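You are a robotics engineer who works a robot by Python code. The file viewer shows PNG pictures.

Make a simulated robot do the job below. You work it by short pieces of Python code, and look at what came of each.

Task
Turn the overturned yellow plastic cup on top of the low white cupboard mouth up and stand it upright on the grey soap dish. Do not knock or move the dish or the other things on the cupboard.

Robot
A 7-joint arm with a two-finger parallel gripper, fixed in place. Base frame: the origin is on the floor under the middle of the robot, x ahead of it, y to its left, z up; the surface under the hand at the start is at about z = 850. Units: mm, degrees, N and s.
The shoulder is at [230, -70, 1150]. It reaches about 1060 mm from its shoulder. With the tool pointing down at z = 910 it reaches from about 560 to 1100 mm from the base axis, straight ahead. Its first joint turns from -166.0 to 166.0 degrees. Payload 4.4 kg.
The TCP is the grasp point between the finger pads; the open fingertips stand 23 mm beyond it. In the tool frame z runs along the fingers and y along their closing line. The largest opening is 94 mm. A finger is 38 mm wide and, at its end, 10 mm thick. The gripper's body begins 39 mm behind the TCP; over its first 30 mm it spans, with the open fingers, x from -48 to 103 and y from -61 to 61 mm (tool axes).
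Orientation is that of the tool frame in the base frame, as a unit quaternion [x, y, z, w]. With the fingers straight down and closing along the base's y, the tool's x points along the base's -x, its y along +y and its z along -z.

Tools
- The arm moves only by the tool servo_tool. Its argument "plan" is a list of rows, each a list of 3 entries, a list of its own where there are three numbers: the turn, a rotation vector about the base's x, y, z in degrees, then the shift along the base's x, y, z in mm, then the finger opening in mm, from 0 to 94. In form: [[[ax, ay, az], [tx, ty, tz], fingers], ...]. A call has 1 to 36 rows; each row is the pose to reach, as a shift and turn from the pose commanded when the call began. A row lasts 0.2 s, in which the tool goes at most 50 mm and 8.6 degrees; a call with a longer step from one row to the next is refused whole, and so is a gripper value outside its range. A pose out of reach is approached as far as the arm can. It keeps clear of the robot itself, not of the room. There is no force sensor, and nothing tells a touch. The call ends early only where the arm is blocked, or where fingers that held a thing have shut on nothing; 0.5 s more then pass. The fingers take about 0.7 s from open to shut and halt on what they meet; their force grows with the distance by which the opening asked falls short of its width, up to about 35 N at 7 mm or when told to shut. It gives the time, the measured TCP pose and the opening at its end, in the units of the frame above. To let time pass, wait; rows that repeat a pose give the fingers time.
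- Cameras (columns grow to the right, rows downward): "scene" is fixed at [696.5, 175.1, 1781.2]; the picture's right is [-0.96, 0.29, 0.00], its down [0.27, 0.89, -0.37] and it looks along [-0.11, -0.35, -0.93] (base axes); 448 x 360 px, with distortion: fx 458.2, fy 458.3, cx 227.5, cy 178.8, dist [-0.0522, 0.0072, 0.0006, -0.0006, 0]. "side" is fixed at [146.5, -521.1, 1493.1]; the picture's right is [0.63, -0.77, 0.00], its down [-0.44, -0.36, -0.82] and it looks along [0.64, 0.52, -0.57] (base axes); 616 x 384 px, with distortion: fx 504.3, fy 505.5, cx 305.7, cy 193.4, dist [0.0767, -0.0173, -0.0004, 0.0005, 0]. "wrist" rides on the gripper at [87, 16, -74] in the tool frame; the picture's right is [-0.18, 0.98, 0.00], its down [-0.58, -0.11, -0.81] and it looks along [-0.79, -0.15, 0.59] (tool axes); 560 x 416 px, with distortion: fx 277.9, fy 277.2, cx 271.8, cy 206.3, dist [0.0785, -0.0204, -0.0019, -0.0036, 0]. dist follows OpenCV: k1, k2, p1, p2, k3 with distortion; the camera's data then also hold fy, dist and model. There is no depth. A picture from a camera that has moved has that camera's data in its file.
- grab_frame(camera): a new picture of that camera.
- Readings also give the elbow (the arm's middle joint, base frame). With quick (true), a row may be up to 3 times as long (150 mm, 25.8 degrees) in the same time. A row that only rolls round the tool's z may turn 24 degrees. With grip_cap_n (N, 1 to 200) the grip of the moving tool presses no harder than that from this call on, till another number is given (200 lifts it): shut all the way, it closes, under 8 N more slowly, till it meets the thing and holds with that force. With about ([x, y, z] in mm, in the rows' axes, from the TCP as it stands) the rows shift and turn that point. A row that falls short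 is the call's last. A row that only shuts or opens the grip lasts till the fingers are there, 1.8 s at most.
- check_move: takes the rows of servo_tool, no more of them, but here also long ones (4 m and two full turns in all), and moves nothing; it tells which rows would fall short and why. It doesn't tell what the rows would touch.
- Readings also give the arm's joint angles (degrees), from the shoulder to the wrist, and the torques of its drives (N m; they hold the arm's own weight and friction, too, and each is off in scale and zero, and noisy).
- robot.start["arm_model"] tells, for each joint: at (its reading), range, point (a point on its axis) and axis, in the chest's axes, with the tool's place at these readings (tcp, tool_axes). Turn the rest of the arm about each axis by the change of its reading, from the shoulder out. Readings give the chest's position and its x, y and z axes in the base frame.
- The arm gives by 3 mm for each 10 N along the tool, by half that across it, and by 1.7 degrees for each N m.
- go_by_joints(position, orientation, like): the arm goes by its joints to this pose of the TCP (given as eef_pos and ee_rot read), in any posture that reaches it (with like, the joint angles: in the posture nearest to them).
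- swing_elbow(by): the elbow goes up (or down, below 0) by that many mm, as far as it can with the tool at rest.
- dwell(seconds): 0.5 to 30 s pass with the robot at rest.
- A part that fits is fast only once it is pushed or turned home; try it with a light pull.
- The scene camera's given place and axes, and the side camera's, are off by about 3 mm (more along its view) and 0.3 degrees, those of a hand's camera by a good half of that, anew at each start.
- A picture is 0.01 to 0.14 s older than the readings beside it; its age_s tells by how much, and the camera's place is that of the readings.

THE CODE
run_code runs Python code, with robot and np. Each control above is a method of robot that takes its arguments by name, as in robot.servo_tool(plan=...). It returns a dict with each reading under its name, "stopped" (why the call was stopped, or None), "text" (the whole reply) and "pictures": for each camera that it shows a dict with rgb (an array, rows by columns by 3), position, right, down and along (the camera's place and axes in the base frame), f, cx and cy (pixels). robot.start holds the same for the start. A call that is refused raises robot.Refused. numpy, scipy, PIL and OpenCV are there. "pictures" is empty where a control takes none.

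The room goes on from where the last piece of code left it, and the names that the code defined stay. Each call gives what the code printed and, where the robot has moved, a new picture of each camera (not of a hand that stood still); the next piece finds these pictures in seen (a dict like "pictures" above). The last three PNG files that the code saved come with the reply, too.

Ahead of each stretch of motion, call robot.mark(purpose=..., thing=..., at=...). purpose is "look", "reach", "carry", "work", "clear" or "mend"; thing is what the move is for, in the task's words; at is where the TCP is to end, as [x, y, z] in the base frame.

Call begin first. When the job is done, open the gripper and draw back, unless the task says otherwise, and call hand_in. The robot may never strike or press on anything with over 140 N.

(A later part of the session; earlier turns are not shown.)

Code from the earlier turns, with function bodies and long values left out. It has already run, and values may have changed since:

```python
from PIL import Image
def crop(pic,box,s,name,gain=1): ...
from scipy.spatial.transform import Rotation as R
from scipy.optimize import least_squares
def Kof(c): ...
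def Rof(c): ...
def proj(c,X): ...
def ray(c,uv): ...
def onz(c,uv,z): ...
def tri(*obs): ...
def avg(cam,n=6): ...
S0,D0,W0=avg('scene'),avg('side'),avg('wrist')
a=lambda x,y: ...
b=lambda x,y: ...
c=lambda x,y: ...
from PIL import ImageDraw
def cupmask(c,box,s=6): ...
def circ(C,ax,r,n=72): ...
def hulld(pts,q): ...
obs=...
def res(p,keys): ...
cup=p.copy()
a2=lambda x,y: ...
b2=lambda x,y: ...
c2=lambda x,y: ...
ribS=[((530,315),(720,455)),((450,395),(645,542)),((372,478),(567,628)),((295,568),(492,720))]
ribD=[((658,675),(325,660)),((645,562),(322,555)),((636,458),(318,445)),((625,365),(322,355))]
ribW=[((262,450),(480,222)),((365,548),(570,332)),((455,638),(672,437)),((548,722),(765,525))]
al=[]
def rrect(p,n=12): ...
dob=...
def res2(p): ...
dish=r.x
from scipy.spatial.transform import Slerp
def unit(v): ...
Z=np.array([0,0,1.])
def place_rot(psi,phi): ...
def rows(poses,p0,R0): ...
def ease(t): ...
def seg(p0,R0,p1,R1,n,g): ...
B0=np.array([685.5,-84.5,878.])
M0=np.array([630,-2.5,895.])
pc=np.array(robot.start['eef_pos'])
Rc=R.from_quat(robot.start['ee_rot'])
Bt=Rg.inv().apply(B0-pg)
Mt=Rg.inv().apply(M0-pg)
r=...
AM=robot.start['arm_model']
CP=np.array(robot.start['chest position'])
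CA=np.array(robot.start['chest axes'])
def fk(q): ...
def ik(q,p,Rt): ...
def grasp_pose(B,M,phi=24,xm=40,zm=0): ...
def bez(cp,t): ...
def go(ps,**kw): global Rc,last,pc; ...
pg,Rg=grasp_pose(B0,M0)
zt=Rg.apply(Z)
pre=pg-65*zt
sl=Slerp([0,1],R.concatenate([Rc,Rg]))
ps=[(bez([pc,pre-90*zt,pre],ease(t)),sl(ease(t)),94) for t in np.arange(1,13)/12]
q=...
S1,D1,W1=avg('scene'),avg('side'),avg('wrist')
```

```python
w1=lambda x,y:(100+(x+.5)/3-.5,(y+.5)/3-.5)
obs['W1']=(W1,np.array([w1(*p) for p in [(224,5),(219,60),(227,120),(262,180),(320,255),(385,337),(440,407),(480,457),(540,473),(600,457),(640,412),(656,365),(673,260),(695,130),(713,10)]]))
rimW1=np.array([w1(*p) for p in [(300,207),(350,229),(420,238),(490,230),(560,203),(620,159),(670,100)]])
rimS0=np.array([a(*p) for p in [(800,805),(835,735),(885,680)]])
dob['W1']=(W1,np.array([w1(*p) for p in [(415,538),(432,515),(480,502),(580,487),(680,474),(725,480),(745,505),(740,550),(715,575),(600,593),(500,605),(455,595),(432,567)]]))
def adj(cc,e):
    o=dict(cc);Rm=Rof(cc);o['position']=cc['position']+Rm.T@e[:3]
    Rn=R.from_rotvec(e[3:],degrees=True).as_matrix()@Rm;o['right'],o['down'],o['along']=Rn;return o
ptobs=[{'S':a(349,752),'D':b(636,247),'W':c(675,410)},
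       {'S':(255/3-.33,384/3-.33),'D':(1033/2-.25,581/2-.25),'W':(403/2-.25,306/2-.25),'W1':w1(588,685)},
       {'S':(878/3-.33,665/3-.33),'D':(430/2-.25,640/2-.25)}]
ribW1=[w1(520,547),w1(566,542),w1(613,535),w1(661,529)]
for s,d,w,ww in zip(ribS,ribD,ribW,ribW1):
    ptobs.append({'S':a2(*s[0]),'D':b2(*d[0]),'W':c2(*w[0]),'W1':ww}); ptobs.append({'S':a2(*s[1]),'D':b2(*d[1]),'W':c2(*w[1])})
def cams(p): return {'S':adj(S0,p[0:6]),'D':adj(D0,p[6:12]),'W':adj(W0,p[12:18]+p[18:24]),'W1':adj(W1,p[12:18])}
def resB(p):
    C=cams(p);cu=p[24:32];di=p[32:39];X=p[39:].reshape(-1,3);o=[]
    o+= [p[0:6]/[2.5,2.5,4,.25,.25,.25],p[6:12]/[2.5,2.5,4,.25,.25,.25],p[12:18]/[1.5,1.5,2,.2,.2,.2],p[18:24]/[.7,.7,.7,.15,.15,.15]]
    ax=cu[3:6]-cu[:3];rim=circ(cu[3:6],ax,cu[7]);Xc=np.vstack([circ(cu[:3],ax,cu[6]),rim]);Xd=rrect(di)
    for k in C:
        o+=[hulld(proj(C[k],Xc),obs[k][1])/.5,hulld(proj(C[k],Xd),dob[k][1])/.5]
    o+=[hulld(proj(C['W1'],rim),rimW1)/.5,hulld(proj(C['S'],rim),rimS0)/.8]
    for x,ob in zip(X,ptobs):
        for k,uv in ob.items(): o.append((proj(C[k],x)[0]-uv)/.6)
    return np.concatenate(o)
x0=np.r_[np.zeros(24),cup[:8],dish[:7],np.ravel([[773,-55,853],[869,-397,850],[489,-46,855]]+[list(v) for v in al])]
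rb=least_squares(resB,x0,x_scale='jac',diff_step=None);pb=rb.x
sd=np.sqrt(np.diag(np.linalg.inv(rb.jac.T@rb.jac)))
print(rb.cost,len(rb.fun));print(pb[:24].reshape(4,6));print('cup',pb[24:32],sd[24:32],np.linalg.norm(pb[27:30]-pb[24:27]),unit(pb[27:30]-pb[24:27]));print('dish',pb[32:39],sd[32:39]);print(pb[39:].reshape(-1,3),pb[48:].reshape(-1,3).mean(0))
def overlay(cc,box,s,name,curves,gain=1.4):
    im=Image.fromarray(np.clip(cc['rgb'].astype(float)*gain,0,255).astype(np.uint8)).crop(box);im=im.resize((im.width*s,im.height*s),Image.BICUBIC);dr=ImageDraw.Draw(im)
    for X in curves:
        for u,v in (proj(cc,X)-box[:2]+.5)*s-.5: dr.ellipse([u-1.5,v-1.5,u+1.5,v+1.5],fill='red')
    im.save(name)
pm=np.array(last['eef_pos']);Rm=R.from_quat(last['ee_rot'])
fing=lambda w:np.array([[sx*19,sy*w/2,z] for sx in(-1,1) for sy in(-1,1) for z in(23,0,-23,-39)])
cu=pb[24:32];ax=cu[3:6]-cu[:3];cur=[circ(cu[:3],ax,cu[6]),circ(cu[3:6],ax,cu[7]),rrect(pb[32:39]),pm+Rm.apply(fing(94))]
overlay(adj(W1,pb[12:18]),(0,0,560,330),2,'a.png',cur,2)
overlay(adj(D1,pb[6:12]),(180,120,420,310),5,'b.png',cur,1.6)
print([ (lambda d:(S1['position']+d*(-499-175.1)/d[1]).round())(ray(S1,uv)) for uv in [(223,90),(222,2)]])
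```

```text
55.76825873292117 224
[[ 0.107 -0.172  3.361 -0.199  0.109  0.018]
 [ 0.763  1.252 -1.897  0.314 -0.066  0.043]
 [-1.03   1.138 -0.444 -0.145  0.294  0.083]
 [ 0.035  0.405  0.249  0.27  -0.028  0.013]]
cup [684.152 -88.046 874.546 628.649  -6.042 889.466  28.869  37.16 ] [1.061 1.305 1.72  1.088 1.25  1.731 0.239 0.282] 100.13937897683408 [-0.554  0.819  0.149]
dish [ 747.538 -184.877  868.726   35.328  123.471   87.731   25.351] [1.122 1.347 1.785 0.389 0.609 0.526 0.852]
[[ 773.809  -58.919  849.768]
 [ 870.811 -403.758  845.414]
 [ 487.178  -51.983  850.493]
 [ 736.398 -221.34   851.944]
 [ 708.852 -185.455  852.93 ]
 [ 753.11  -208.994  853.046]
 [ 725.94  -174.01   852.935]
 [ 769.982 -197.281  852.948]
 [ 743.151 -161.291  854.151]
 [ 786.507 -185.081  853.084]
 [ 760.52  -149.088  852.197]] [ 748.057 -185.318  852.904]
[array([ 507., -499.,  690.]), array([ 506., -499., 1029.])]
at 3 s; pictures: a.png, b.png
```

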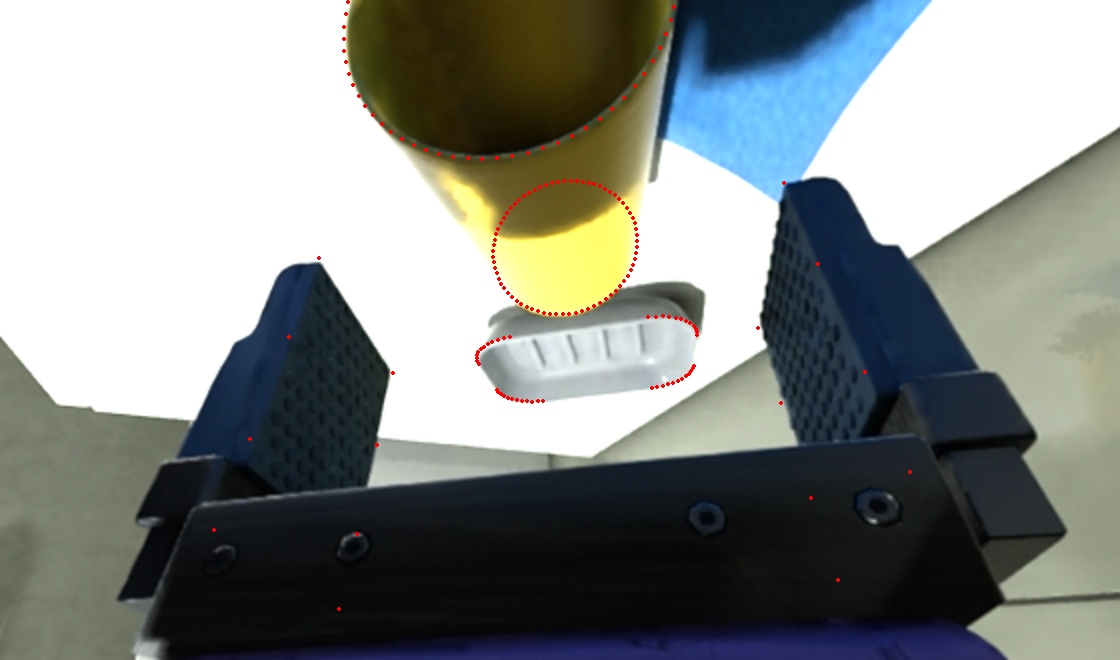

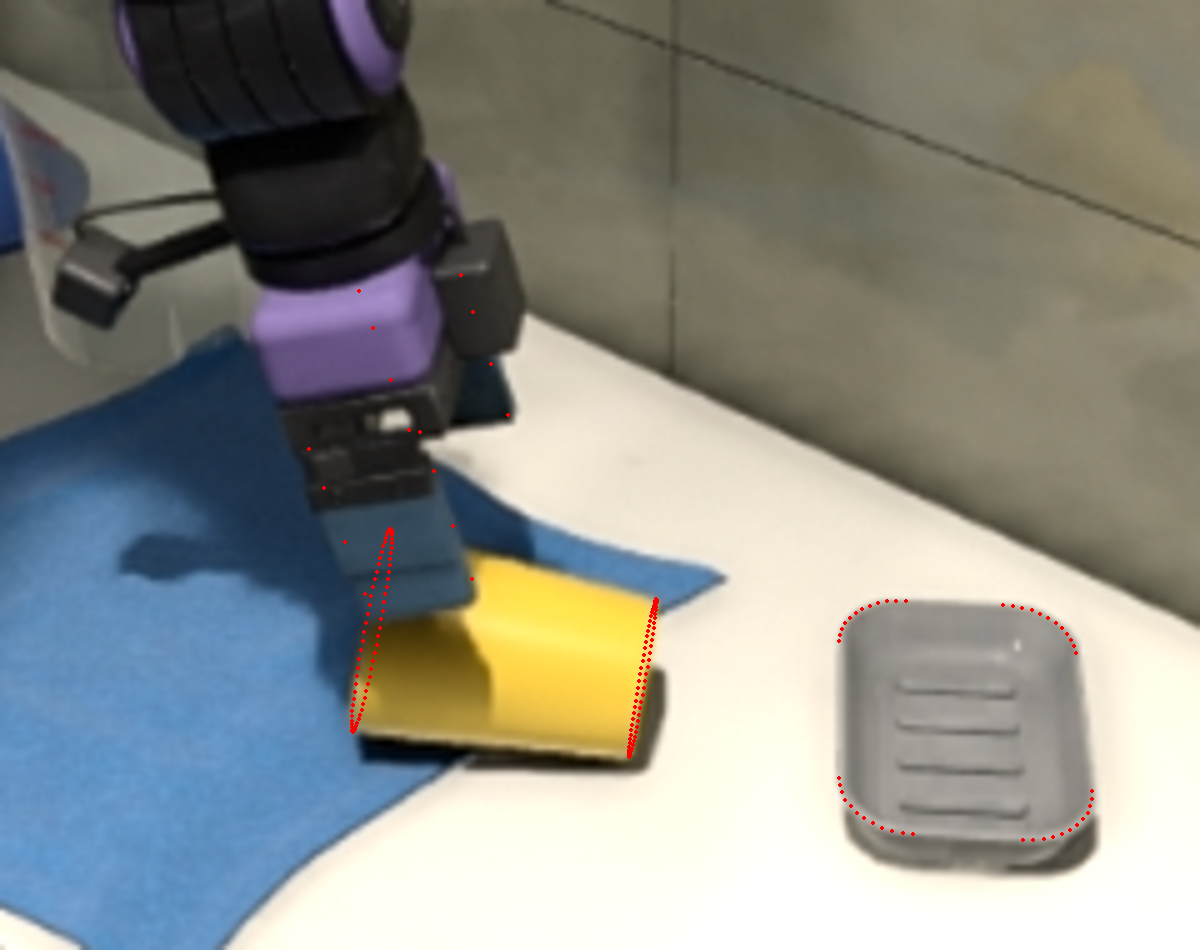

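```python
B1,M1=pb[24:27].copy(),pb[27:30].copy();DC=np.array([747.8,-185.1,854.])
def clear(q):
    p,Rk,pts,axs=fk(q)
    L=np.vstack([np.linspace(u,v,12) for u,v in [(pts[1],pts[3]),(pts[3],pts[4]),(pts[4]-axs[4]*120,pts[5]),(pts[5],p-60*Rk.apply(Z))]])
    dc=np.hypot(np.maximum(506-L[:,0],0),np.maximum(L[:,1]+499,0)).min()
    return dc,(870-L[:,0]).min()
def carry(pg,Rg,Bt,Rp,n=20,up=25,yawlead=0):
    pp=DC+up*Z-Rp.apply(Bt);sl=Slerp([0,1],R.concatenate([Rg,Rp]));o=[]
    for t in np.arange(1,n+1)/n:
        s=ease(np.clip((t-.12)/.8,0,1))
        o.append((bez([pg,pg+130*Z,pp+90*Z,pp],ease(t)),R.from_euler('z',yawlead*np.sin(np.pi*s),degrees=True)*sl(s),0))
    return o
for phi in (24,32):
  pg,Rg=grasp_pose(B1,M1,phi);Bt=Rg.inv().apply(B1-pg);qg=ik(last['joint angles'],pg,Rg);print(phi,pg,qg.round())
  for psi in (0,15,30,45,60,80,100):
    Rp=place_rot(psi,phi);ps=carry(pg,Rg,Bt,Rp);pp=DC-Rp.apply(Bt);ps+=[(pp,Rp,0),(pp-60*Rp.apply(Z),Rp,0),(pp-80*Rp.apply(Z)+60*Z,Rp,0)]
    q=qg;Q=[]
    for p,Rk,g in ps:q=ik(q,p,Rk);Q.append(q)
    print(' ',psi,np.min([clear(q) for q in Q],0).round(),Q[-3].round(),'elbow',fk(Q[-3])[2][3].round(),'max q4',np.max(Q,0)[3].round(),'step',np.abs(np.diff(Q[:-2],axis=0)).max().round())
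```

```text
24 [650.261 -37.974 900.109] [-31.  43. -23. 136. -20.  -2.  90.]
  0 [ 64. 193.] [ 57.  64.  39. 138. -14. -65. 138.] elbow [ 490. -417. 1325.] max q4 152.0 step 14.0
  15 [ 68. 191.] [ 75.  77.  54. 135. -19. -41. 115.] elbow [ 379. -507. 1231.] max q4 147.0 step 16.0
  30 [ 79. 183.] [ 84.  86.  63. 131.  -9. -17.  91.] elbow [ 316. -530. 1163.] max q4 139.0 step 17.0
  45 [ 63. 172.] [ 84.  85.  63. 124.   5.   3.  72.] elbow [ 318. -529. 1171.] max q4 137.0 step 16.0
  60 [ 35. 158.] [ 78.  79.  58. 117.  15.  22.  59.] elbow [ 360. -514. 1220.] max q4 137.0 step 16.0
  80 [ 16. 135.] [ 67.  71.  48. 108.  19.  46.  50.] elbow [ 436. -471. 1276.] max q4 137.0 step 15.0
  100 [41. 79.] [55. 68. 39. 98. 16. 65. 44.] elbow [ 503. -421. 1295.] max q4 137.0 step 14.0
32 [649.221 -36.436 905.372] [-44.  47. -34. 138. -18.  -5.  95.]
  0 [167. 194.] [ 42.  52.  25. 139. -11. -60. 155.] elbow [ 533. -320. 1405.] max q4 151.0 step 14.0
  15 [ 48. 192.] [ 66.  63.  45. 136. -19. -41. 131.] elbow [ 434. -449. 1335.] max q4 146.0 step 17.0
  30 [ 70. 184.] [ 78.  75.  58. 131. -11. -18. 103.] elbow [ 356. -509. 1252.] max q4 139.0 step 19.0
  45 [ 57. 173.] [ 80.  76.  60. 125.   3.   1.  80.] elbow [ 346. -515. 1238.] max q4 138.0 step 19.0
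  60 [ 37. 158.] [ 75.  72.  55. 118.  14.  20.  63.] elbow [ 380. -496. 1272.] max q4 138.0 step 18.0
  80 [ 32. 135.] [ 63.  65.  44. 109.  20.  42.  51.] elbow [ 450. -447. 1318.] max q4 138.0 step 17.0
  100 [69. 81.] [ 52.  63.  35. 100.  17.  61.  43.] elbow [ 512. -396. 1331.] max q4 138.0 step 16.0
at 3 s; pictures: none, as the robot has not moved
```

```python
def ik_el(q,p,Rt,ey):
    def f(q):
        pp,RR,pts,_=fk(q);return np.r_[p-pp,(Rt*RR.inv()).as_rotvec(degrees=True)*5,(pts[3][1]-ey)*.1]
    return least_squares(f,q).x
phi=26
pg,Rg=grasp_pose(B1,M1,phi,39,-.5);Bt=Rg.inv().apply(B1-pg);Mt=Rg.inv().apply(M1-pg);qg=ik(last['joint angles'],pg,Rg)
ql=ik(qg,pg+70*Z,Rg);print(pg,ql.round())
def cuppts(p,Rk): return p+Rk.apply(np.vstack([circ(Bt,Mt-Bt,29,24),circ(Mt,Mt-Bt,37.2,24)]))
for psi in (50,65,80):
  for ey in(-200,-300):
    Rp=place_rot(psi,phi);pp=DC+55*Z-Rp.apply(Bt)
    qe=ik_el([40,40,10,115,70,55,0],pp,Rp,ey)
    Q=[ql+(qe-ql)*t for t in np.linspace(0,1,21)]
    F=[fk(q) for q in Q]
    q=ql
    for f in F:q=ik(q,f[0],f[1])
    q2=qe
    for p in np.linspace(pp,pp-55*Z,4):q2=ik(q2,p,Rp)
    q3=ik(q2,p-70*Rp.apply(Z),Rp);q4=ik(q3,p-70*Rp.apply(Z)+80*Z,Rp)
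    print(psi,ey,qe.round(),'clear',np.min([clear(q) for q in Q+[q2,q3,q4]],0).round(),'servo version elbow',fk(q)[2][3].round(),np.round(clear(q)),'turn',sum(np.degrees((u[1]*v[1].inv()).magnitude()) for u,v in zip(F,F[1:])).round(),np.degrees((Rp*Rg.inv()).magnitude()).round())
    print('   ',[(f[0].round().tolist(),round(cuppts(f[0],f[1])[:,2].min())) for f in F[::4]])
```

```text
[649.589 -36.981 900.672] [-34.  33. -26. 138. -22.   6.  90.]
50 -200 [ 19.  46. -15. 125.  97.  73.  13.] clear [131. 168.] servo version elbow [ 375. -474. 1337.] [ 60. 168.] turn 132.0 106.0
    [([650.0, -37.0, 971.0], 916), ([624.0, -91.0, 953.0], 893), ([605.0, -106.0, 939.0], 870), ([621.0, -105.0, 936.0], 859), ([674.0, -126.0, 947.0], 871), ([737.0, -198.0, 974.0], 909)]
50 -300 [ 41.  46.  11. 125.  90.  56.  11.] clear [131. 168.] servo version elbow [ 346. -502. 1288.] [ 57. 168.] turn 124.0 106.0
    [([650.0, -37.0, 971.0], 916), ([631.0, -84.0, 945.0], 883), ([617.0, -101.0, 926.0], 854), ([632.0, -104.0, 922.0], 844), ([679.0, -127.0, 938.0], 862), ([737.0, -198.0, 974.0], 909)]
65 -200 [ 18.  48. -16. 117.  82.  78.  15.] clear [ 98. 152.] servo version elbow [ 447. -405. 1394.] [ 72. 152.] turn 124.0 97.0
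    [([650.0, -37.0, 971.0], 916), ([634.0, -95.0, 955.0], 895), ([620.0, -117.0, 941.0], 873), ([634.0, -122.0, 937.0], 861), ([681.0, -140.0, 947.0], 870), ([741.0, -200.0, 974.0], 909)]
65 -300 [ 39.  47.   9. 117.  72.  61.  19.] clear [ 98. 152.] servo version elbow [ 416. -444. 1362.] [ 53. 152.] turn 116.0 97.0
    [([650.0, -37.0, 971.0], 916), ([641.0, -86.0, 946.0], 885), ([633.0, -110.0, 927.0], 857), ([646.0, -119.0, 921.0], 844), ([686.0, -140.0, 936.0], 859), ([741.0, -200.0, 974.0], 909)]
80 -200 [ 18.  51. -16. 110.  69.  83.  16.] clear [ 79. 134.] servo version elbow [ 490. -369. 1400.] [105. 134.] turn 118.0 91.0
    [([650.0, -37.0, 971.0], 916), ([644.0, -96.0, 956.0], 897), ([637.0, -124.0, 943.0], 876), ([650.0, -133.0, 938.0], 862), ([691.0, -151.0, 947.0], 871), ([745.0, -201.0, 974.0], 909)]
80 -300 [ 38.  50.   9. 110.  57.  67.  24.] clear [ 79. 134.] servo version elbow [ 469. -398. 1383.] [ 75. 134.] turn 110.0 91.0
    [([650.0, -37.0, 971.0], 916), ([651.0, -86.0, 947.0], 887), ([649.0, -114.0, 928.0], 858), ([662.0, -128.0, 921.0], 845), ([697.0, -149.0, 935.0], 858), ([745.0, -201.0, 974.0], 909)]
at 3 s; pictures: none, as the robot has not moved
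```

```python
import time
from scipy.optimize import minimize
_P=np.array(AM['point']);_A=np.array([unit(v) for v in AM['axis']]);_K=np.array([[[0,-v[2],v[1]],[v[2],0,-v[0]],[-v[1],v[0],0]] for v in _A]);_K2=_K@_K;_at=np.array(AM['at']);_T=np.array(AM['tcp']);_TA=R.from_matrix(np.array(AM['tool_axes']).T).as_matrix();I3=np.eye(3)
def ffk(q):
    th=np.radians(q-_at);Rs=I3+np.sin(th)[:,None,None]*_K+(1-np.cos(th))[:,None,None]*_K2
    Rm=CA.T;t=CP;pts=np.empty((7,3));axs=np.empty((7,3))
    for i in range(7):
        pts[i]=Rm@_P[i]+t;axs[i]=Rm@_A[i];Rm=Rm@Rs[i];t=pts[i]-Rm@_P[i]
    return Rm@_T+t,Rm@_TA,pts,axs
def fik(q,p,Rt,sub=4,w=np.ones(7)):
    q=np.array(q,float)
    for k in list(range(sub,0,-1))+[1]:
        pp,RR,pts,axs=ffk(q);E=Rt@RR.T;e=np.r_[(p-pp)/1000,(E[2,1]-E[1,2])/2,(E[0,2]-E[2,0])/2,(E[1,0]-E[0,1])/2]/k
        J=np.vstack([np.cross(axs,(pp-pts)/1000).T,axs.T])*w;q+=w*np.degrees(J.T@np.linalg.solve(J@J.T+1e-5*np.eye(6),e))
    return q
def carry2(v,pg,Rg,pp,Rp,n=26):
    t=np.arange(1,n+1)/n;s=ease(np.clip((t-.08)/.88,0,1));sl=Slerp([0,1],R.concatenate([Rg,Rp]))
    Rs=R.from_rotvec(np.outer(3*s*(1-s)**2,v[:3])+np.outer(3*s*s*(1-s),v[3:6]),degrees=True)*sl(s)
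    return [(bez([pg,pg+150*Z,pp+70*Z,pp],ease(t[i])),Rs[i],0) for i in range(n)],Rs
def simq(q,ps,**k):
    Q=[np.array(q)]
    for p,Rk,g in ps:Q.append(fik(Q[-1],p,Rk.as_matrix(),**k))
    return np.array(Q)
sol={}
t0=time.time()
for psi in (55,70,85):
    Rp=place_rot(psi,phi);pp=DC+28*Z-Rp.apply(Bt)
    def f(v):
        ps,Rs=carry2(v,pg,Rg,pp,Rp);Q=simq(qg,ps)
        return np.r_[(Rs[1:]*Rs[:-1].inv()).as_rotvec(degrees=True).ravel(),.5*np.diff(Q,axis=0).ravel(),.7*max(0,-300-ffk(Q[-1])[2][3][1]),3*np.maximum(Q[:,3]-141,0)]
    r=least_squares(f,np.array([10,50,0,0,30,0.]),diff_step=None,max_nfev=15);sol[psi]=r.x
    ps,Rs=carry2(r.x,pg,Rg,pp,Rp);Q=simq(qg,ps,sub=10);st=np.degrees((Rs[1:]*Rs[:-1].inv()).magnitude())
    print(psi,r.x.round(),r.cost,'turn',st.sum().round(),st.max().round(1),'clear',np.min([clear(q) for q in Q],0).round(),Q[-1].round(),ffk(Q[-1])[2][3].round(),'q4',Q[:,3].max().round(),'step',np.abs(np.diff(Q,axis=0)).max(0).round(),time.time()-t0)
    print([round(cuppts(p,Rk)[:,2].min()) for p,Rk,g in ps])
```

```text
55 [-70.  29. -33.  25.  75.  19.] 813.9363735923325 turn 149.0 9.3 clear [166.  97.] [ 40.  49.   9. 121.  85.  57.  11.] [ 528. -308. 1422.] q4 137.0 step [6. 1. 3. 2. 8. 7. 9.] 1.3311080932617188
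[848, 853, 862, 873, 887, 901, 914, 925, 935, 941, 944, 943, 940, 936, 930, 924, 917, 910, 904, 898, 893, 889, 887, 885, 883, 882]
70 [-67.  25. -26.   8.  65.  25.] 703.9732900783874 turn 137.0 8.7 clear [149.  80.] [ 39.  51.   9. 114.  67.  62.  19.] [ 537. -309. 1410.] q4 137.0 step [6. 2. 2. 3. 6. 7. 6.] 2.691060781478882
[848, 853, 862, 873, 886, 900, 913, 925, 934, 940, 943, 943, 940, 935, 930, 924, 917, 910, 904, 898, 894, 890, 887, 885, 883, 882]
85 [-57.  24. -20.  -7.  48.  27.] 582.3167343888642 turn 122.0 8.1 clear [139.  69.] [ 38.  53.  10. 107.  52.  68.  23.] [ 550. -309. 1394.] q4 137.0 step [6. 2. 2. 3. 5. 7. 5.] 3.9896559715270996
[848, 853, 862, 873, 885, 899, 911, 922, 931, 938, 941, 941, 938, 934, 929, 923, 916, 910, 904, 899, 894, 890, 887, 885, 883, 882]
at 3 s; pictures: none, as the robot has not moved
```

```python
def carry2(v,pg,Rg,pp,Rp,n=28):
    t=np.arange(1,n+1)/n;s=ease(np.clip((t-.08)/.88,0,1));sl=Slerp([0,1],R.concatenate([Rg,Rp]))
    Rs=R.from_rotvec(np.outer(3*s*(1-s)**2,v[:3])+np.outer(3*s*s*(1-s),v[3:6]),degrees=True)*sl(s)
    return [(bez([pg,pg+120*Z,(pg+pp)/2+np.r_[v[6:8],90],pp+55*Z,pp],ease(t[i])),Rs[i],0) for i in range(n)],Rs
sol={}
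for psi,v0,ey in ((15,[0,-30,0,0,-30,0,30,0],-320),(55,[-70,29,-33,25,75,19,-30,0],-320),(65,[-70,29,-33,25,75,19,-30,0],-320),(75,[-70,29,-33,25,75,19,-30,0],-320)):
    Rp=place_rot(psi,phi);pp=DC+28*Z-Rp.apply(Bt)
    def f(v):
        ps,Rs=carry2(v,pg,Rg,pp,Rp);Q=simq(qg,ps);J=np.array([ffk(q)[2] for q in Q])
        return np.r_[(Rs[1:]*Rs[:-1].inv()).as_rotvec(degrees=True).ravel(),.5*np.diff(Q,axis=0).ravel(),.7*max(0,ey-J[-1,3,1]),3*np.maximum(Q[:,3]-142,0),.5*np.maximum(J[:,5,0]-740,0),v[6:8]*.08]
    r=least_squares(f,np.array(v0,float),max_nfev=20);sol[psi]=r.x
    ps,Rs=carry2(r.x,pg,Rg,pp,Rp);Q=simq(qg,ps,sub=10);st=np.degrees((Rs[1:]*Rs[:-1].inv()).magnitude())
    print(psi,r.x.round(),r.cost,'turn',st.sum().round(),st.max().round(1),'clear',np.min([clear(q) for q in Q],0).round(),Q[-1].round(),ffk(Q[-1])[2][3].round(),'q4',Q[:,3].max().round(),'step',np.abs(np.diff(Q,axis=0)).max(0).round())
    for i in range(3,28,4):print('    ',i,ps[i][0].round(),ps[i][1].apply(Z).round(2),round(cuppts(*ps[i][:2])[:,2].min()),Q[i+1].round(),np.round(clear(Q[i+1])))
```

```text
15 [ 16. -26. -18. -39.   4.   6.  24.   6.] 492.957303384755 turn 130.0 7.0 clear [163. 187.] [ 43.  49.  20. 137. -36. -57. 164.] [ 515. -319. 1426.] q4 142.0 step [5. 2. 3. 1. 2. 3. 4.]
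     3 [651. -38. 925.] [ 0.19 -0.22 -0.96] 869 [-33.  39. -25. 138. -20.  -2.  92.] [474. 230.]
     7 [662. -52. 969.] [ 0.33 -0.06 -0.94] 908 [-19.  30. -17. 141. -17. -10.  99.] [451. 228.]
     11 [686. -87. 998.] [ 0.5   0.05 -0.86] 929 [  0.  27.  -4. 142. -20. -20. 113.] [402. 214.]
     15 [ 712. -135.  999.] [ 0.62  0.1  -0.78] 926 [ 16.  29.   4. 140. -26. -29. 127.] [346. 196.]
     19 [ 727. -173.  981.] [ 0.73  0.18 -0.66] 906 [ 30.  36.  12. 138. -33. -40. 144.] [265. 187.]
     23 [ 731. -188.  958.] [ 0.84  0.23 -0.49] 889 [ 41.  45.  18. 137. -36. -53. 160.] [187. 189.]
     27 [ 732. -189.  947.] [ 0.87  0.23 -0.44] 882 [ 43.  49.  20. 137. -36. -57. 164.] [163. 190.]
55 [-60.  31. -35.  23.  64.  16. -52.  20.] 697.1727972601336 turn 141.0 8.2 clear [149. 128.] [ 43.  50.  14. 121.  84.  54.  12.] [ 515. -326. 1419.] q4 137.0 step [6. 2. 3. 2. 6. 6. 7.]
     3 [650. -38. 925.] [ 0.14 -0.28 -0.95] 871 [-35.  40. -26. 136. -20.   3.  92.] [477. 229.]
     7 [651. -51. 969.] [-0.11 -0.36 -0.93] 917 [-32.  36. -25. 130. -13.  27.  95.] [470. 200.]
     11 [662. -86. 998.] [-0.32 -0.14 -0.94] 936 [-16.  33. -18. 124.   2.  43.  88.] [422. 150.]
     15 [ 690. -136.  999.] [-0.29  0.36 -0.88] 924 [  8.  36.  -8. 118.  26.  53.  70.] [298. 128.]
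     19 [ 721. -179.  981.] [ 0.03  0.72 -0.7 ] 905 [ 27.  42.   1. 115.  50.  57.  51.] [193. 150.]
     23 [ 737. -197.  958.] [ 0.41  0.76 -0.5 ] 889 [ 40.  47.  11. 120.  75.  54.  24.] [167. 158.]
     27 [ 738. -199.  947.] [ 0.52  0.74 -0.44] 882 [ 43.  50.  14. 121.  84.  54.  12.] [149. 163.]
65 [-58.  29. -31.  14.  56.  13. -67.  18.] 634.7444289581421 turn 133.0 7.9 clear [148. 128.] [ 43.  51.  14. 116.  71.  57.  18.] [ 521. -327. 1411.] q4 137.0 step [6. 2. 3. 2. 6. 6. 6.]
     3 [649. -38. 925.] [ 0.14 -0.27 -0.95] 871 [-34.  40. -26. 136. -20.   3.  92.] [477. 229.]
     7 [649. -51. 969.] [-0.1  -0.36 -0.93] 916 [-31.  35. -24. 131. -14.  27.  94.] [470. 204.]
     11 [658. -87. 998.] [-0.32 -0.15 -0.93] 936 [-16.  33. -18. 125.   1.  43.  85.] [421. 155.]
     15 [ 687. -138.  999.] [-0.31  0.34 -0.89] 924 [  8.  35.  -7. 118.  23.  53.  66.] [301. 128.]
     19 [ 721. -181.  981.] [-0.04  0.72 -0.69] 905 [ 27.  43.   2. 113.  45.  60.  48.] [190. 142.]
     23 [ 739. -198.  958.] [ 0.29  0.82 -0.5 ] 890 [ 40.  49.  11. 115.  65.  58.  27.] [156. 148.]
     27 [ 741. -200.  947.] [ 0.38  0.81 -0.44] 882 [ 43.  51.  14. 116.  71.  57.  18.] [148. 152.]
75 [-54.  29. -25.   7.  44.   7. -74.  13.] 573.4943330030906 turn 124.0 7.7 clear [144. 127.] [ 42.  53.  14. 112.  59.  61.  22.] [ 529. -328. 1401.] q4 137.0 step [6. 2. 3. 2. 6. 6. 5.]
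     3 [649. -38. 925.] [ 0.14 -0.27 -0.95] 870 [-34.  40. -26. 136. -20.   3.  92.] [477. 229.]
     7 [648. -52. 969.] [-0.1  -0.35 -0.93] 915 [-30.  35. -22. 131. -14.  26.  92.] [468. 205.]
     11 [656. -89. 998.] [-0.31 -0.15 -0.94] 935 [-14.  32. -16. 125.  -1.  42.  83.] [419. 158.]
     15 [ 686. -140.  999.] [-0.31  0.32 -0.9 ] 923 [ 10.  35.  -5. 118.  21.  52.  63.] [302. 130.]
     19 [ 723. -182.  981.] [-0.08  0.72 -0.69] 905 [ 29.  43.   4. 112.  42.  60.  44.] [190. 133.]
     23 [ 741. -200.  958.] [ 0.16  0.86 -0.49] 890 [ 40.  50.  12. 111.  56.  62.  28.] [148. 138.]
     27 [ 743. -201.  947.] [ 0.23  0.87 -0.44] 882 [ 42.  53.  14. 112.  59.  61.  22.] [144. 140.]
at 3 s; pictures: none, as the robot has not moved
```

```python
print(pg,Rg.as_quat(),Bt,Mt)
robot.mark(purpose='reach',thing='yellow plastic cup',at=pg.round(1).tolist())
ps=seg(pc,Rc,pg,Rg,6,94)+[(pg,Rg,0)]
print('pred',simq(last['joint angles'],ps)[-1].round(1))
go(ps,grip_cap_n=22)
S2,D2,W2=avg('scene'),avg('side'),avg('wrist')
pm=np.array(last['eef_pos']);Rm=R.from_quat(last['ee_rot'])
cur=[pm+Rm.apply(circ(Bt,Mt-Bt,28.9)),pm+Rm.apply(circ(Mt,Mt-Bt,37.2))]
overlay(adj(W2,pb[12:18]),(0,0,560,330),2,'a.png',cur,2)
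overlay(adj(D2,pb[6:12]),(180,140,420,310),5,'b.png',cur,1.6)
```

```text
[649.589 -36.981 900.672] [ 0.463  0.873 -0.071  0.134] [-51.005   0.     43.398] [39.   0.  -0.5]
pred [-34.2  43.6 -25.9 136.6 -19.8  -3.1  91.4]
None time: 6.4
eef_pos: [650.7, -37.3, 902.2]
ee_rot: [0.462, 0.874, -0.072, 0.134]
grip_width: 68.9
joint angles: [-34.3, 43.4, -26.0, 136.8, -18.8, -3.1, 90.3]
joint torques: [0.58, -25.77, -3.53, -1.89, 0.11, -0.04, -0.04]
elbow: [529.6, 111.6, 1461.6]
joints allow a turn about the tool's z of: [180.0, -340.0]
chest position: [231.3, -0.1, 1149.1]
chest axes: [[1.0, 0.0, -0.0014], [0.0, 1.0, -0.0001], [0.0014, 0.0001, 1.0]]
cmd [649.589 -36.981 900.672] [ 0.463  0.873 -0.071  0.134]
at 6 s; pictures: scene, wrist, side, a.png, b.png
```

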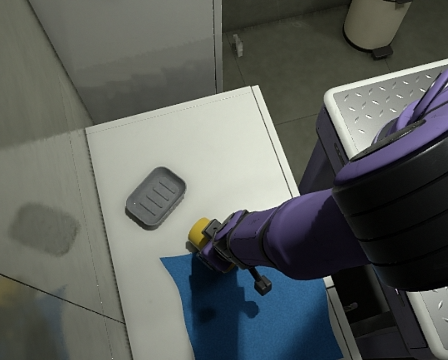

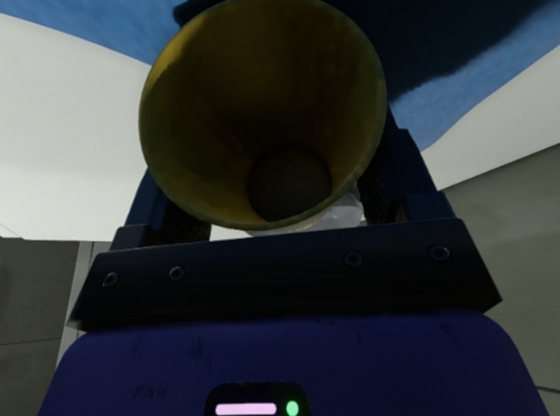

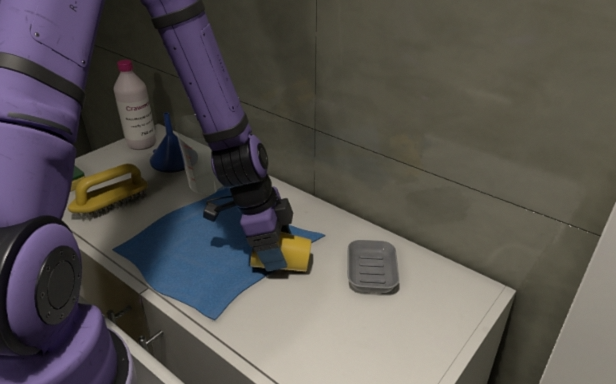

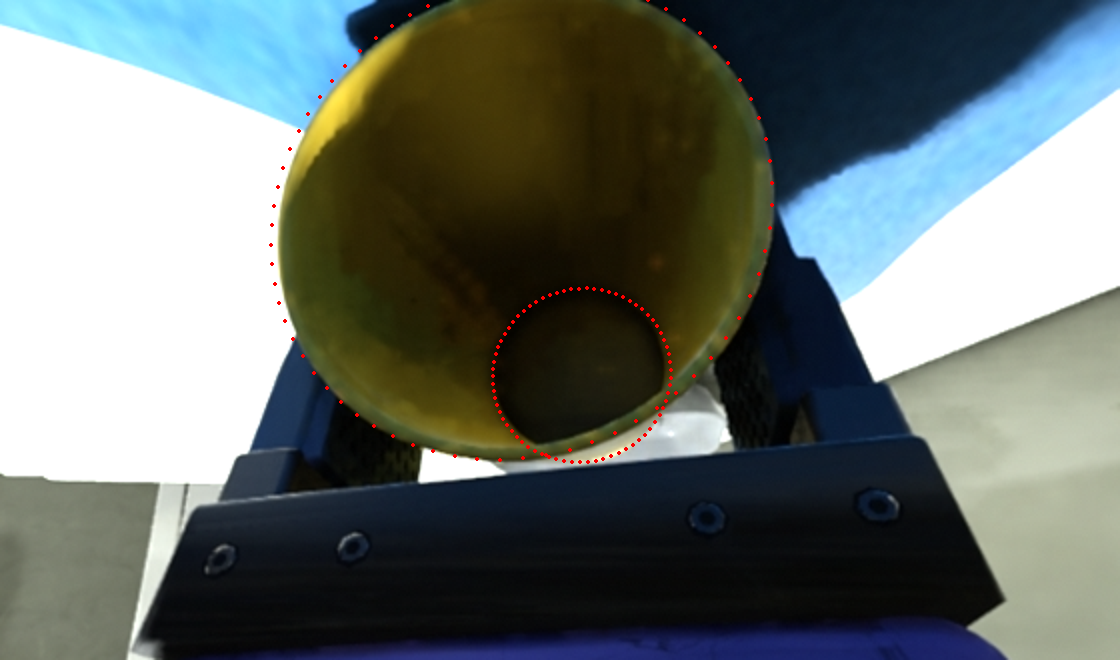

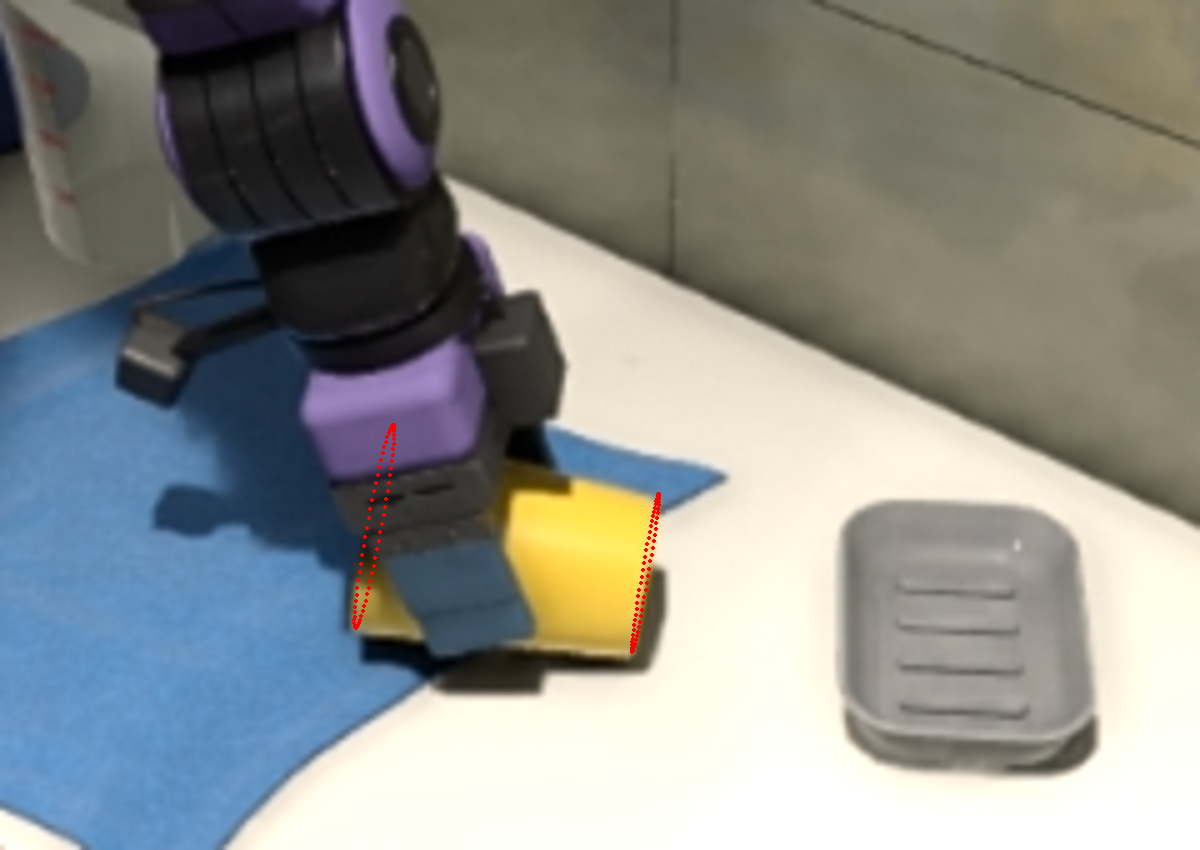

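```python
qg=np.array(last['joint angles']);psi=73
Rp=place_rot(psi,phi);pp=DC+30*Z-Rp.apply(Bt)
def f(v):
    ps,Rs=carry2(v,pg,Rg,pp,Rp);Q=simq(qg,ps,sub=6);J=np.array([ffk(q)[2] for q in Q])
    return np.r_[(Rs[1:]*Rs[:-1].inv()).as_rotvec(degrees=True).ravel(),.5*np.diff(Q,axis=0).ravel(),.7*max(0,-315-J[-1,3,1]),3*np.maximum(Q[:,3]-142,0),.5*np.maximum(J[:,5,0]-740,0),v[6:8]*.08]
r=least_squares(f,sol[75],max_nfev=20)
ps,Rs=carry2(r.x,pg,Rg,pp,Rp);Q=simq(qg,ps,sub=10);cl=np.min([clear(q) for q in Q],0)
st=np.degrees((Rs[1:]*Rs[:-1].inv()).magnitude())
body=np.array([[x,y,z] for x in(-60,110) for y in(-61,61) for z in(-39,-110)])
bp=np.array([p+Rk.apply(body) for p,Rk,g in ps])
print(r.x,cl,st.max(),Q[-1],ffk(Q[-1])[2][3],'body max x',bp[...,0].max(),'min z',bp[...,2].min(),'max y',bp[...,1].max())
ck=robot.check_move(plan=rows(ps,pc,Rc));print(ck['text'])
if cl[0]>130 and cl[1]>120 and bp[...,0].max()<845 and 'every row is in reach' in ck['text']:
    robot.mark(purpose='carry',thing='yellow plastic cup',at=(pp-30*Z).round(1).tolist())
    go(ps)
    S3,D3,W3=avg('scene'),avg('side'),avg('wrist')
    pm=np.array(last['eef_pos']);Rm=R.from_quat(last['ee_rot'])
    cur=[pm+Rm.apply(circ(Bt,Mt-Bt,28.9)),pm+Rm.apply(circ(Mt,Mt-Bt,37.2))]
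    overlay(adj(W3,pb[12:18]),(100,0,440,280),3,'a.png',cur,2)
    overlay(adj(D3,pb[6:12]),(325,170,445,305),8,'b.png',cur,1.8)
    overlay(adj(S3,pb[0:6]),(100,135,210,240),9,'c.png',cur,1.6)
```

```text
[-53.901  28.926 -27.028   7.48   46.246   8.874 -71.79   15.099] [145.831 127.411] 7.672287046973282 [ 41.574  51.839  12.873 112.598  62.076  60.824  21.25 ] [ 529.028 -323.359 1405.844] body max x 817.79229222034 min z 906.712074875722 max y 112.92285750651968
every row is in reach
None time: 12.7
eef_pos: [742.8, -200.6, 949.6]
ee_rot: [0.682, 0.504, 0.424, -0.316]
grip_width: 68.9
joint angles: [42.1, 51.6, 13.6, 112.9, 61.6, 60.3, 21.7]
joint torques: [1.08, -32.3, 3.59, -3.6, 0.61, 0.94, -0.1]
elbow: [525.6, -325.0, 1409.8]
joints allow a turn about the tool's z of: [160.0, -290.0]
chest position: [231.5, -1.5, 1148.7]
chest axes: [[1.0, 0.0, -0.0014], [0.0, 1.0, 0.0009], [0.0014, -0.0009, 1.0]]
cmd [ 742.933 -201.02   948.867] [ 0.682  0.504  0.426 -0.315]
at 13 s; pictures: scene, wrist, side, a.png, b.png, c.png
```

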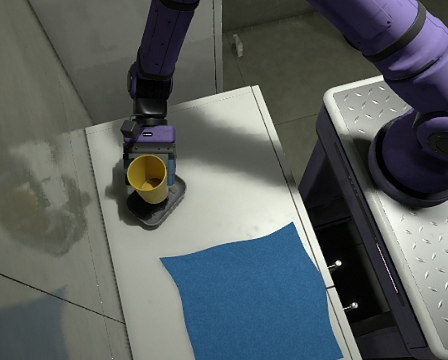

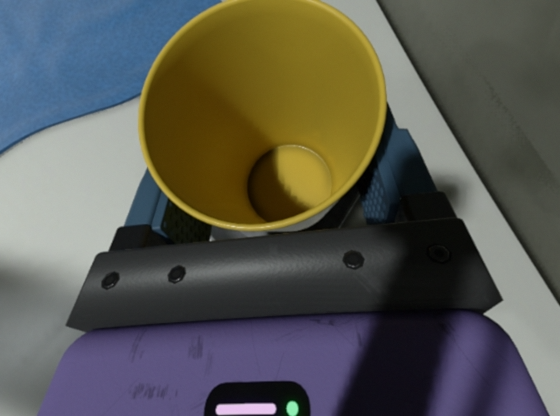

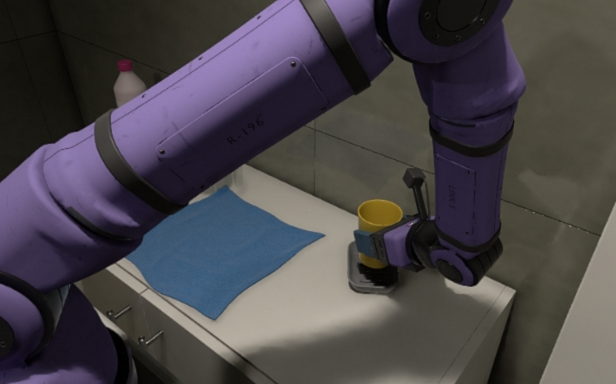

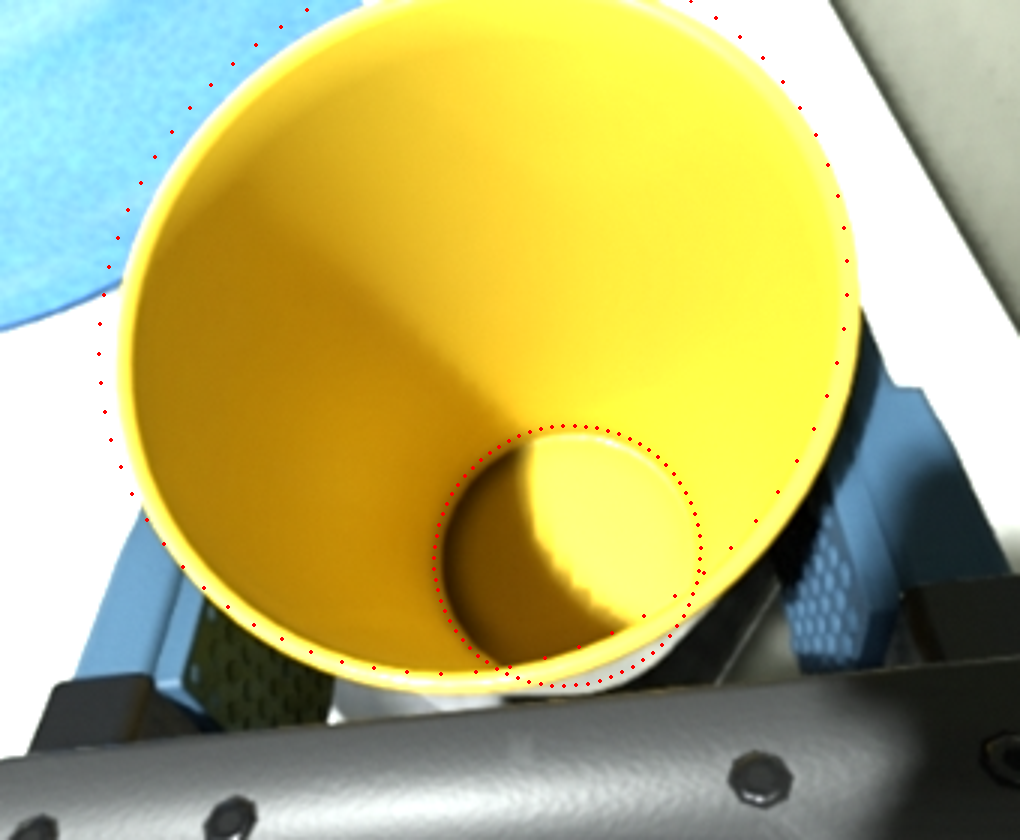

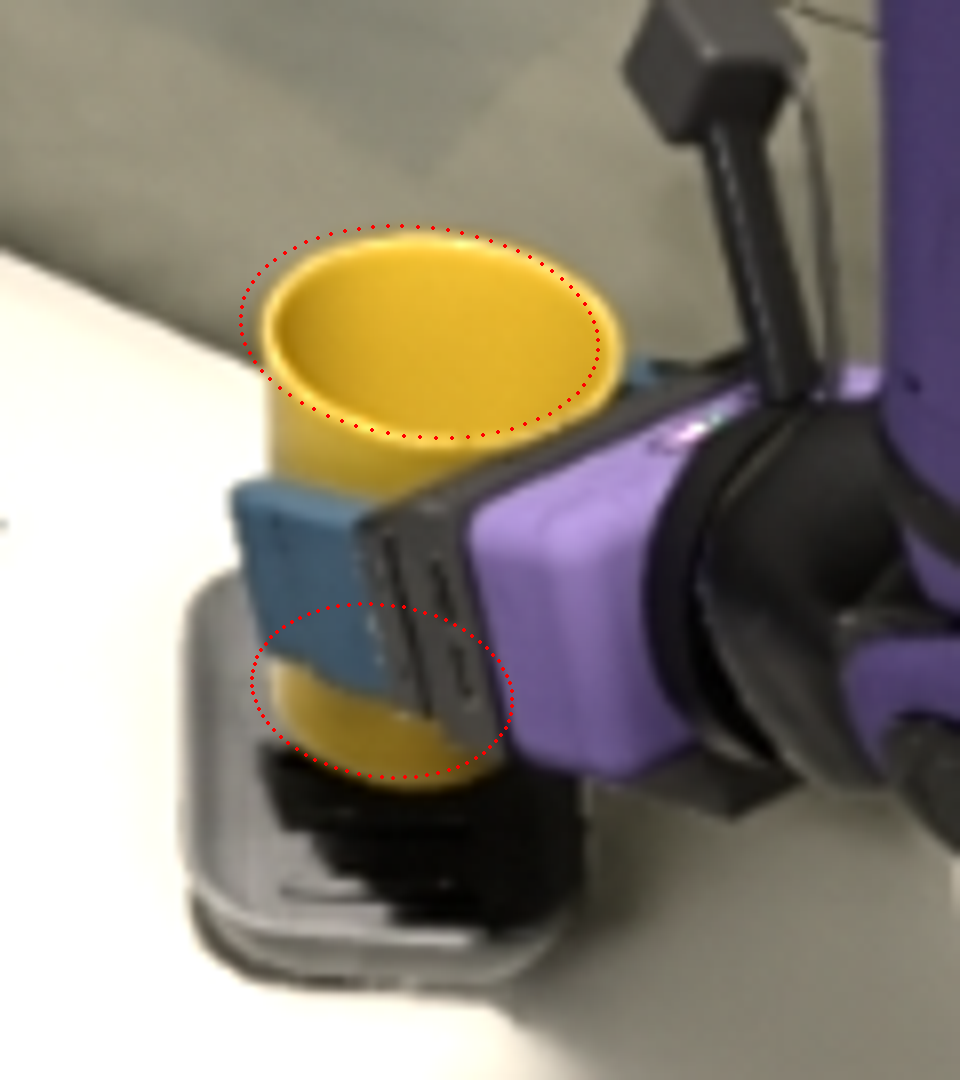

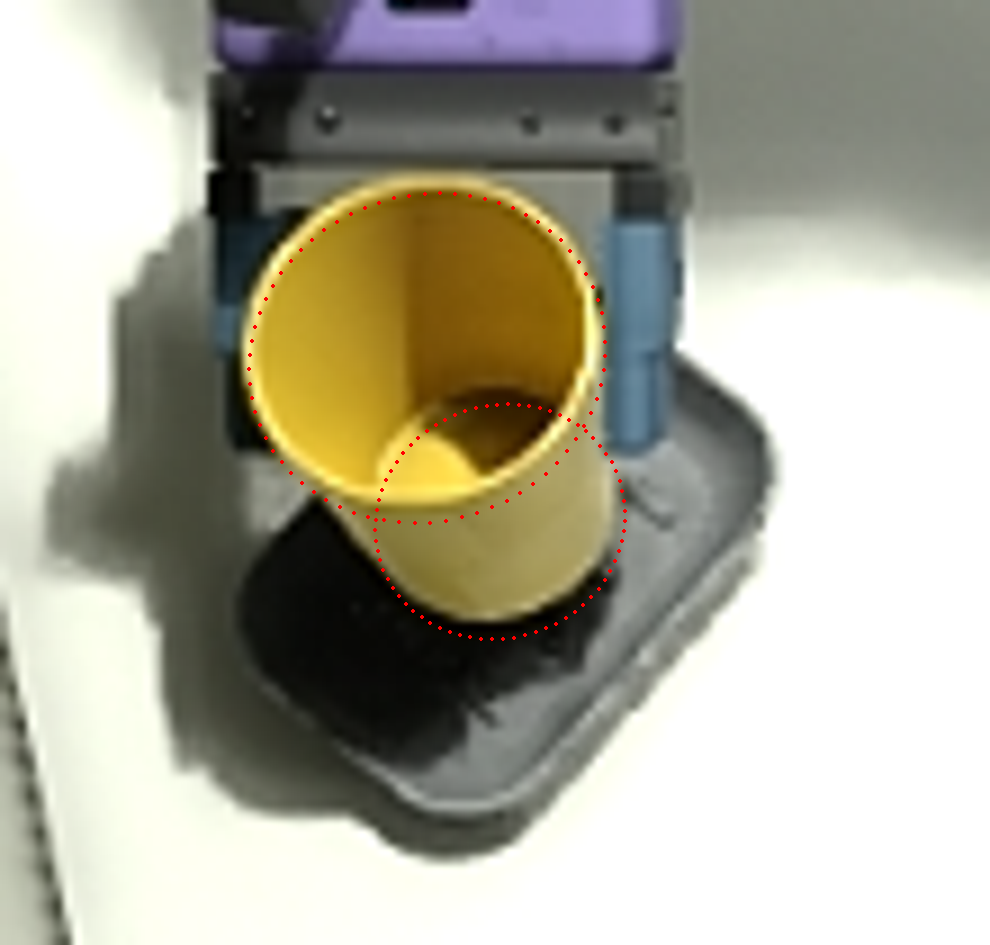

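```python
d3=lambda x,y:(325+(x+.5)/8-.5,170+(y+.5)/8-.5)
s3=lambda x,y:(100+(x+.5)/9-.5,135+(y+.5)/9-.5)
Sa,Da,Wa=adj(S3,pb[0:6]),adj(D3,pb[6:12]),adj(W3,pb[12:18])
w3=lambda x,y:(100+(x+.5)/3-.5,(y+.5)/3-.5)
o3=[(Sa,'rim',[s3(*p) for p in [(435,172),(350,193),(275,260),(242,345),(268,430),(330,486),(410,505),(500,480),(570,420),(603,330),(580,245),(520,191)]]),
(Sa,'all',[s3(*p) for p in [(350,528),(400,586),(440,612),(490,621),(550,602),(600,558),(618,500)]]),
(Da,'rim',[d3(*p) for p in [(262,325),(300,264),(420,231),(530,251),(600,298),(625,352),(595,410),(450,449),(350,428),(290,385)]]),
(Da,'all',[d3(*p) for p in [(268,430),(275,690),(300,742),(350,777),(420,791),(480,777)]])]
def res3(p):
    ax=unit([p[3],p[4],1]);Bq=p[:3];Mq=Bq+100.2*ax;rim=circ(Mq,ax,p[6]);X=np.vstack([circ(Bq,ax,p[5]),rim])
    return np.concatenate([hulld(proj(cc,rim if k=='rim' else X),np.array(q))/.3 for cc,k,q in o3]+[[(p[5]-29)/.4,(p[6]-37.3)/.4]])
r3=least_squares(res3,[748,-189,884,0,0,29,37.2]);print(r3.x,r3.cost,np.degrees(r3.x[3:5]))
rw=np.array([w3(*p) for p in [(118,350),(140,222),(220,98),(350,6),(680,9),(790,104),(848,220),(860,320),(830,455),(760,560),(650,643),(550,683),(440,695),(300,666),(200,595),(140,495)]])
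bw=np.array([w3(*p) for p in [(440,560),(460,490),(520,439),(580,429),(650,455),(692,510),(698,550),(460,630)]])
def res4(p):
    ax=unit([p[3],p[4],1]);Bq=p[:3];Mq=Bq+100.2*ax
    return np.r_[hulld(proj(Wa,circ(Mq,ax,37.2,180)),rw),hulld(proj(Wa,circ(Bq+4*ax,ax,p[5])),bw)]
r4=least_squares(res4,[748,-189,884,0,0,27]);print('wrist',r4.x,r4.cost,np.degrees(r4.x[3:5]))
print('pred',pm+Rm.apply(Bt),Rm.apply(unit(Mt-Bt)))
rc=pb[48:].reshape(-1,3).mean(0)
ribs=[np.linspace(u,v,8) for u,v in pb[48:].reshape(4,2,3)]
overlay(adj(S1,pb[0:6]),(115,155,195,235),12,'a.png',[rrect(pb[32:39]),circ(DC,Z,29)]+ribs,1.7)
overlay(adj(D1,pb[6:12]),(335,230,410,305),13,'b.png',[rrect(pb[32:39]),circ(DC,Z,29)]+ribs,1.9)
```

```text
[ 748.139 -190.231  884.62    -0.001    0.004   29.098   37.513] 13.149101120749842 [-0.08   0.205]
wrist [ 747.704 -185.413  884.019    0.004   -0.016   27.485] 8.063123543136033 [ 0.24  -0.906]
pred [ 747.39  -184.723  884.702] [0.004 0.001 1.   ]
at 13 s; pictures: a.png, b.png
```

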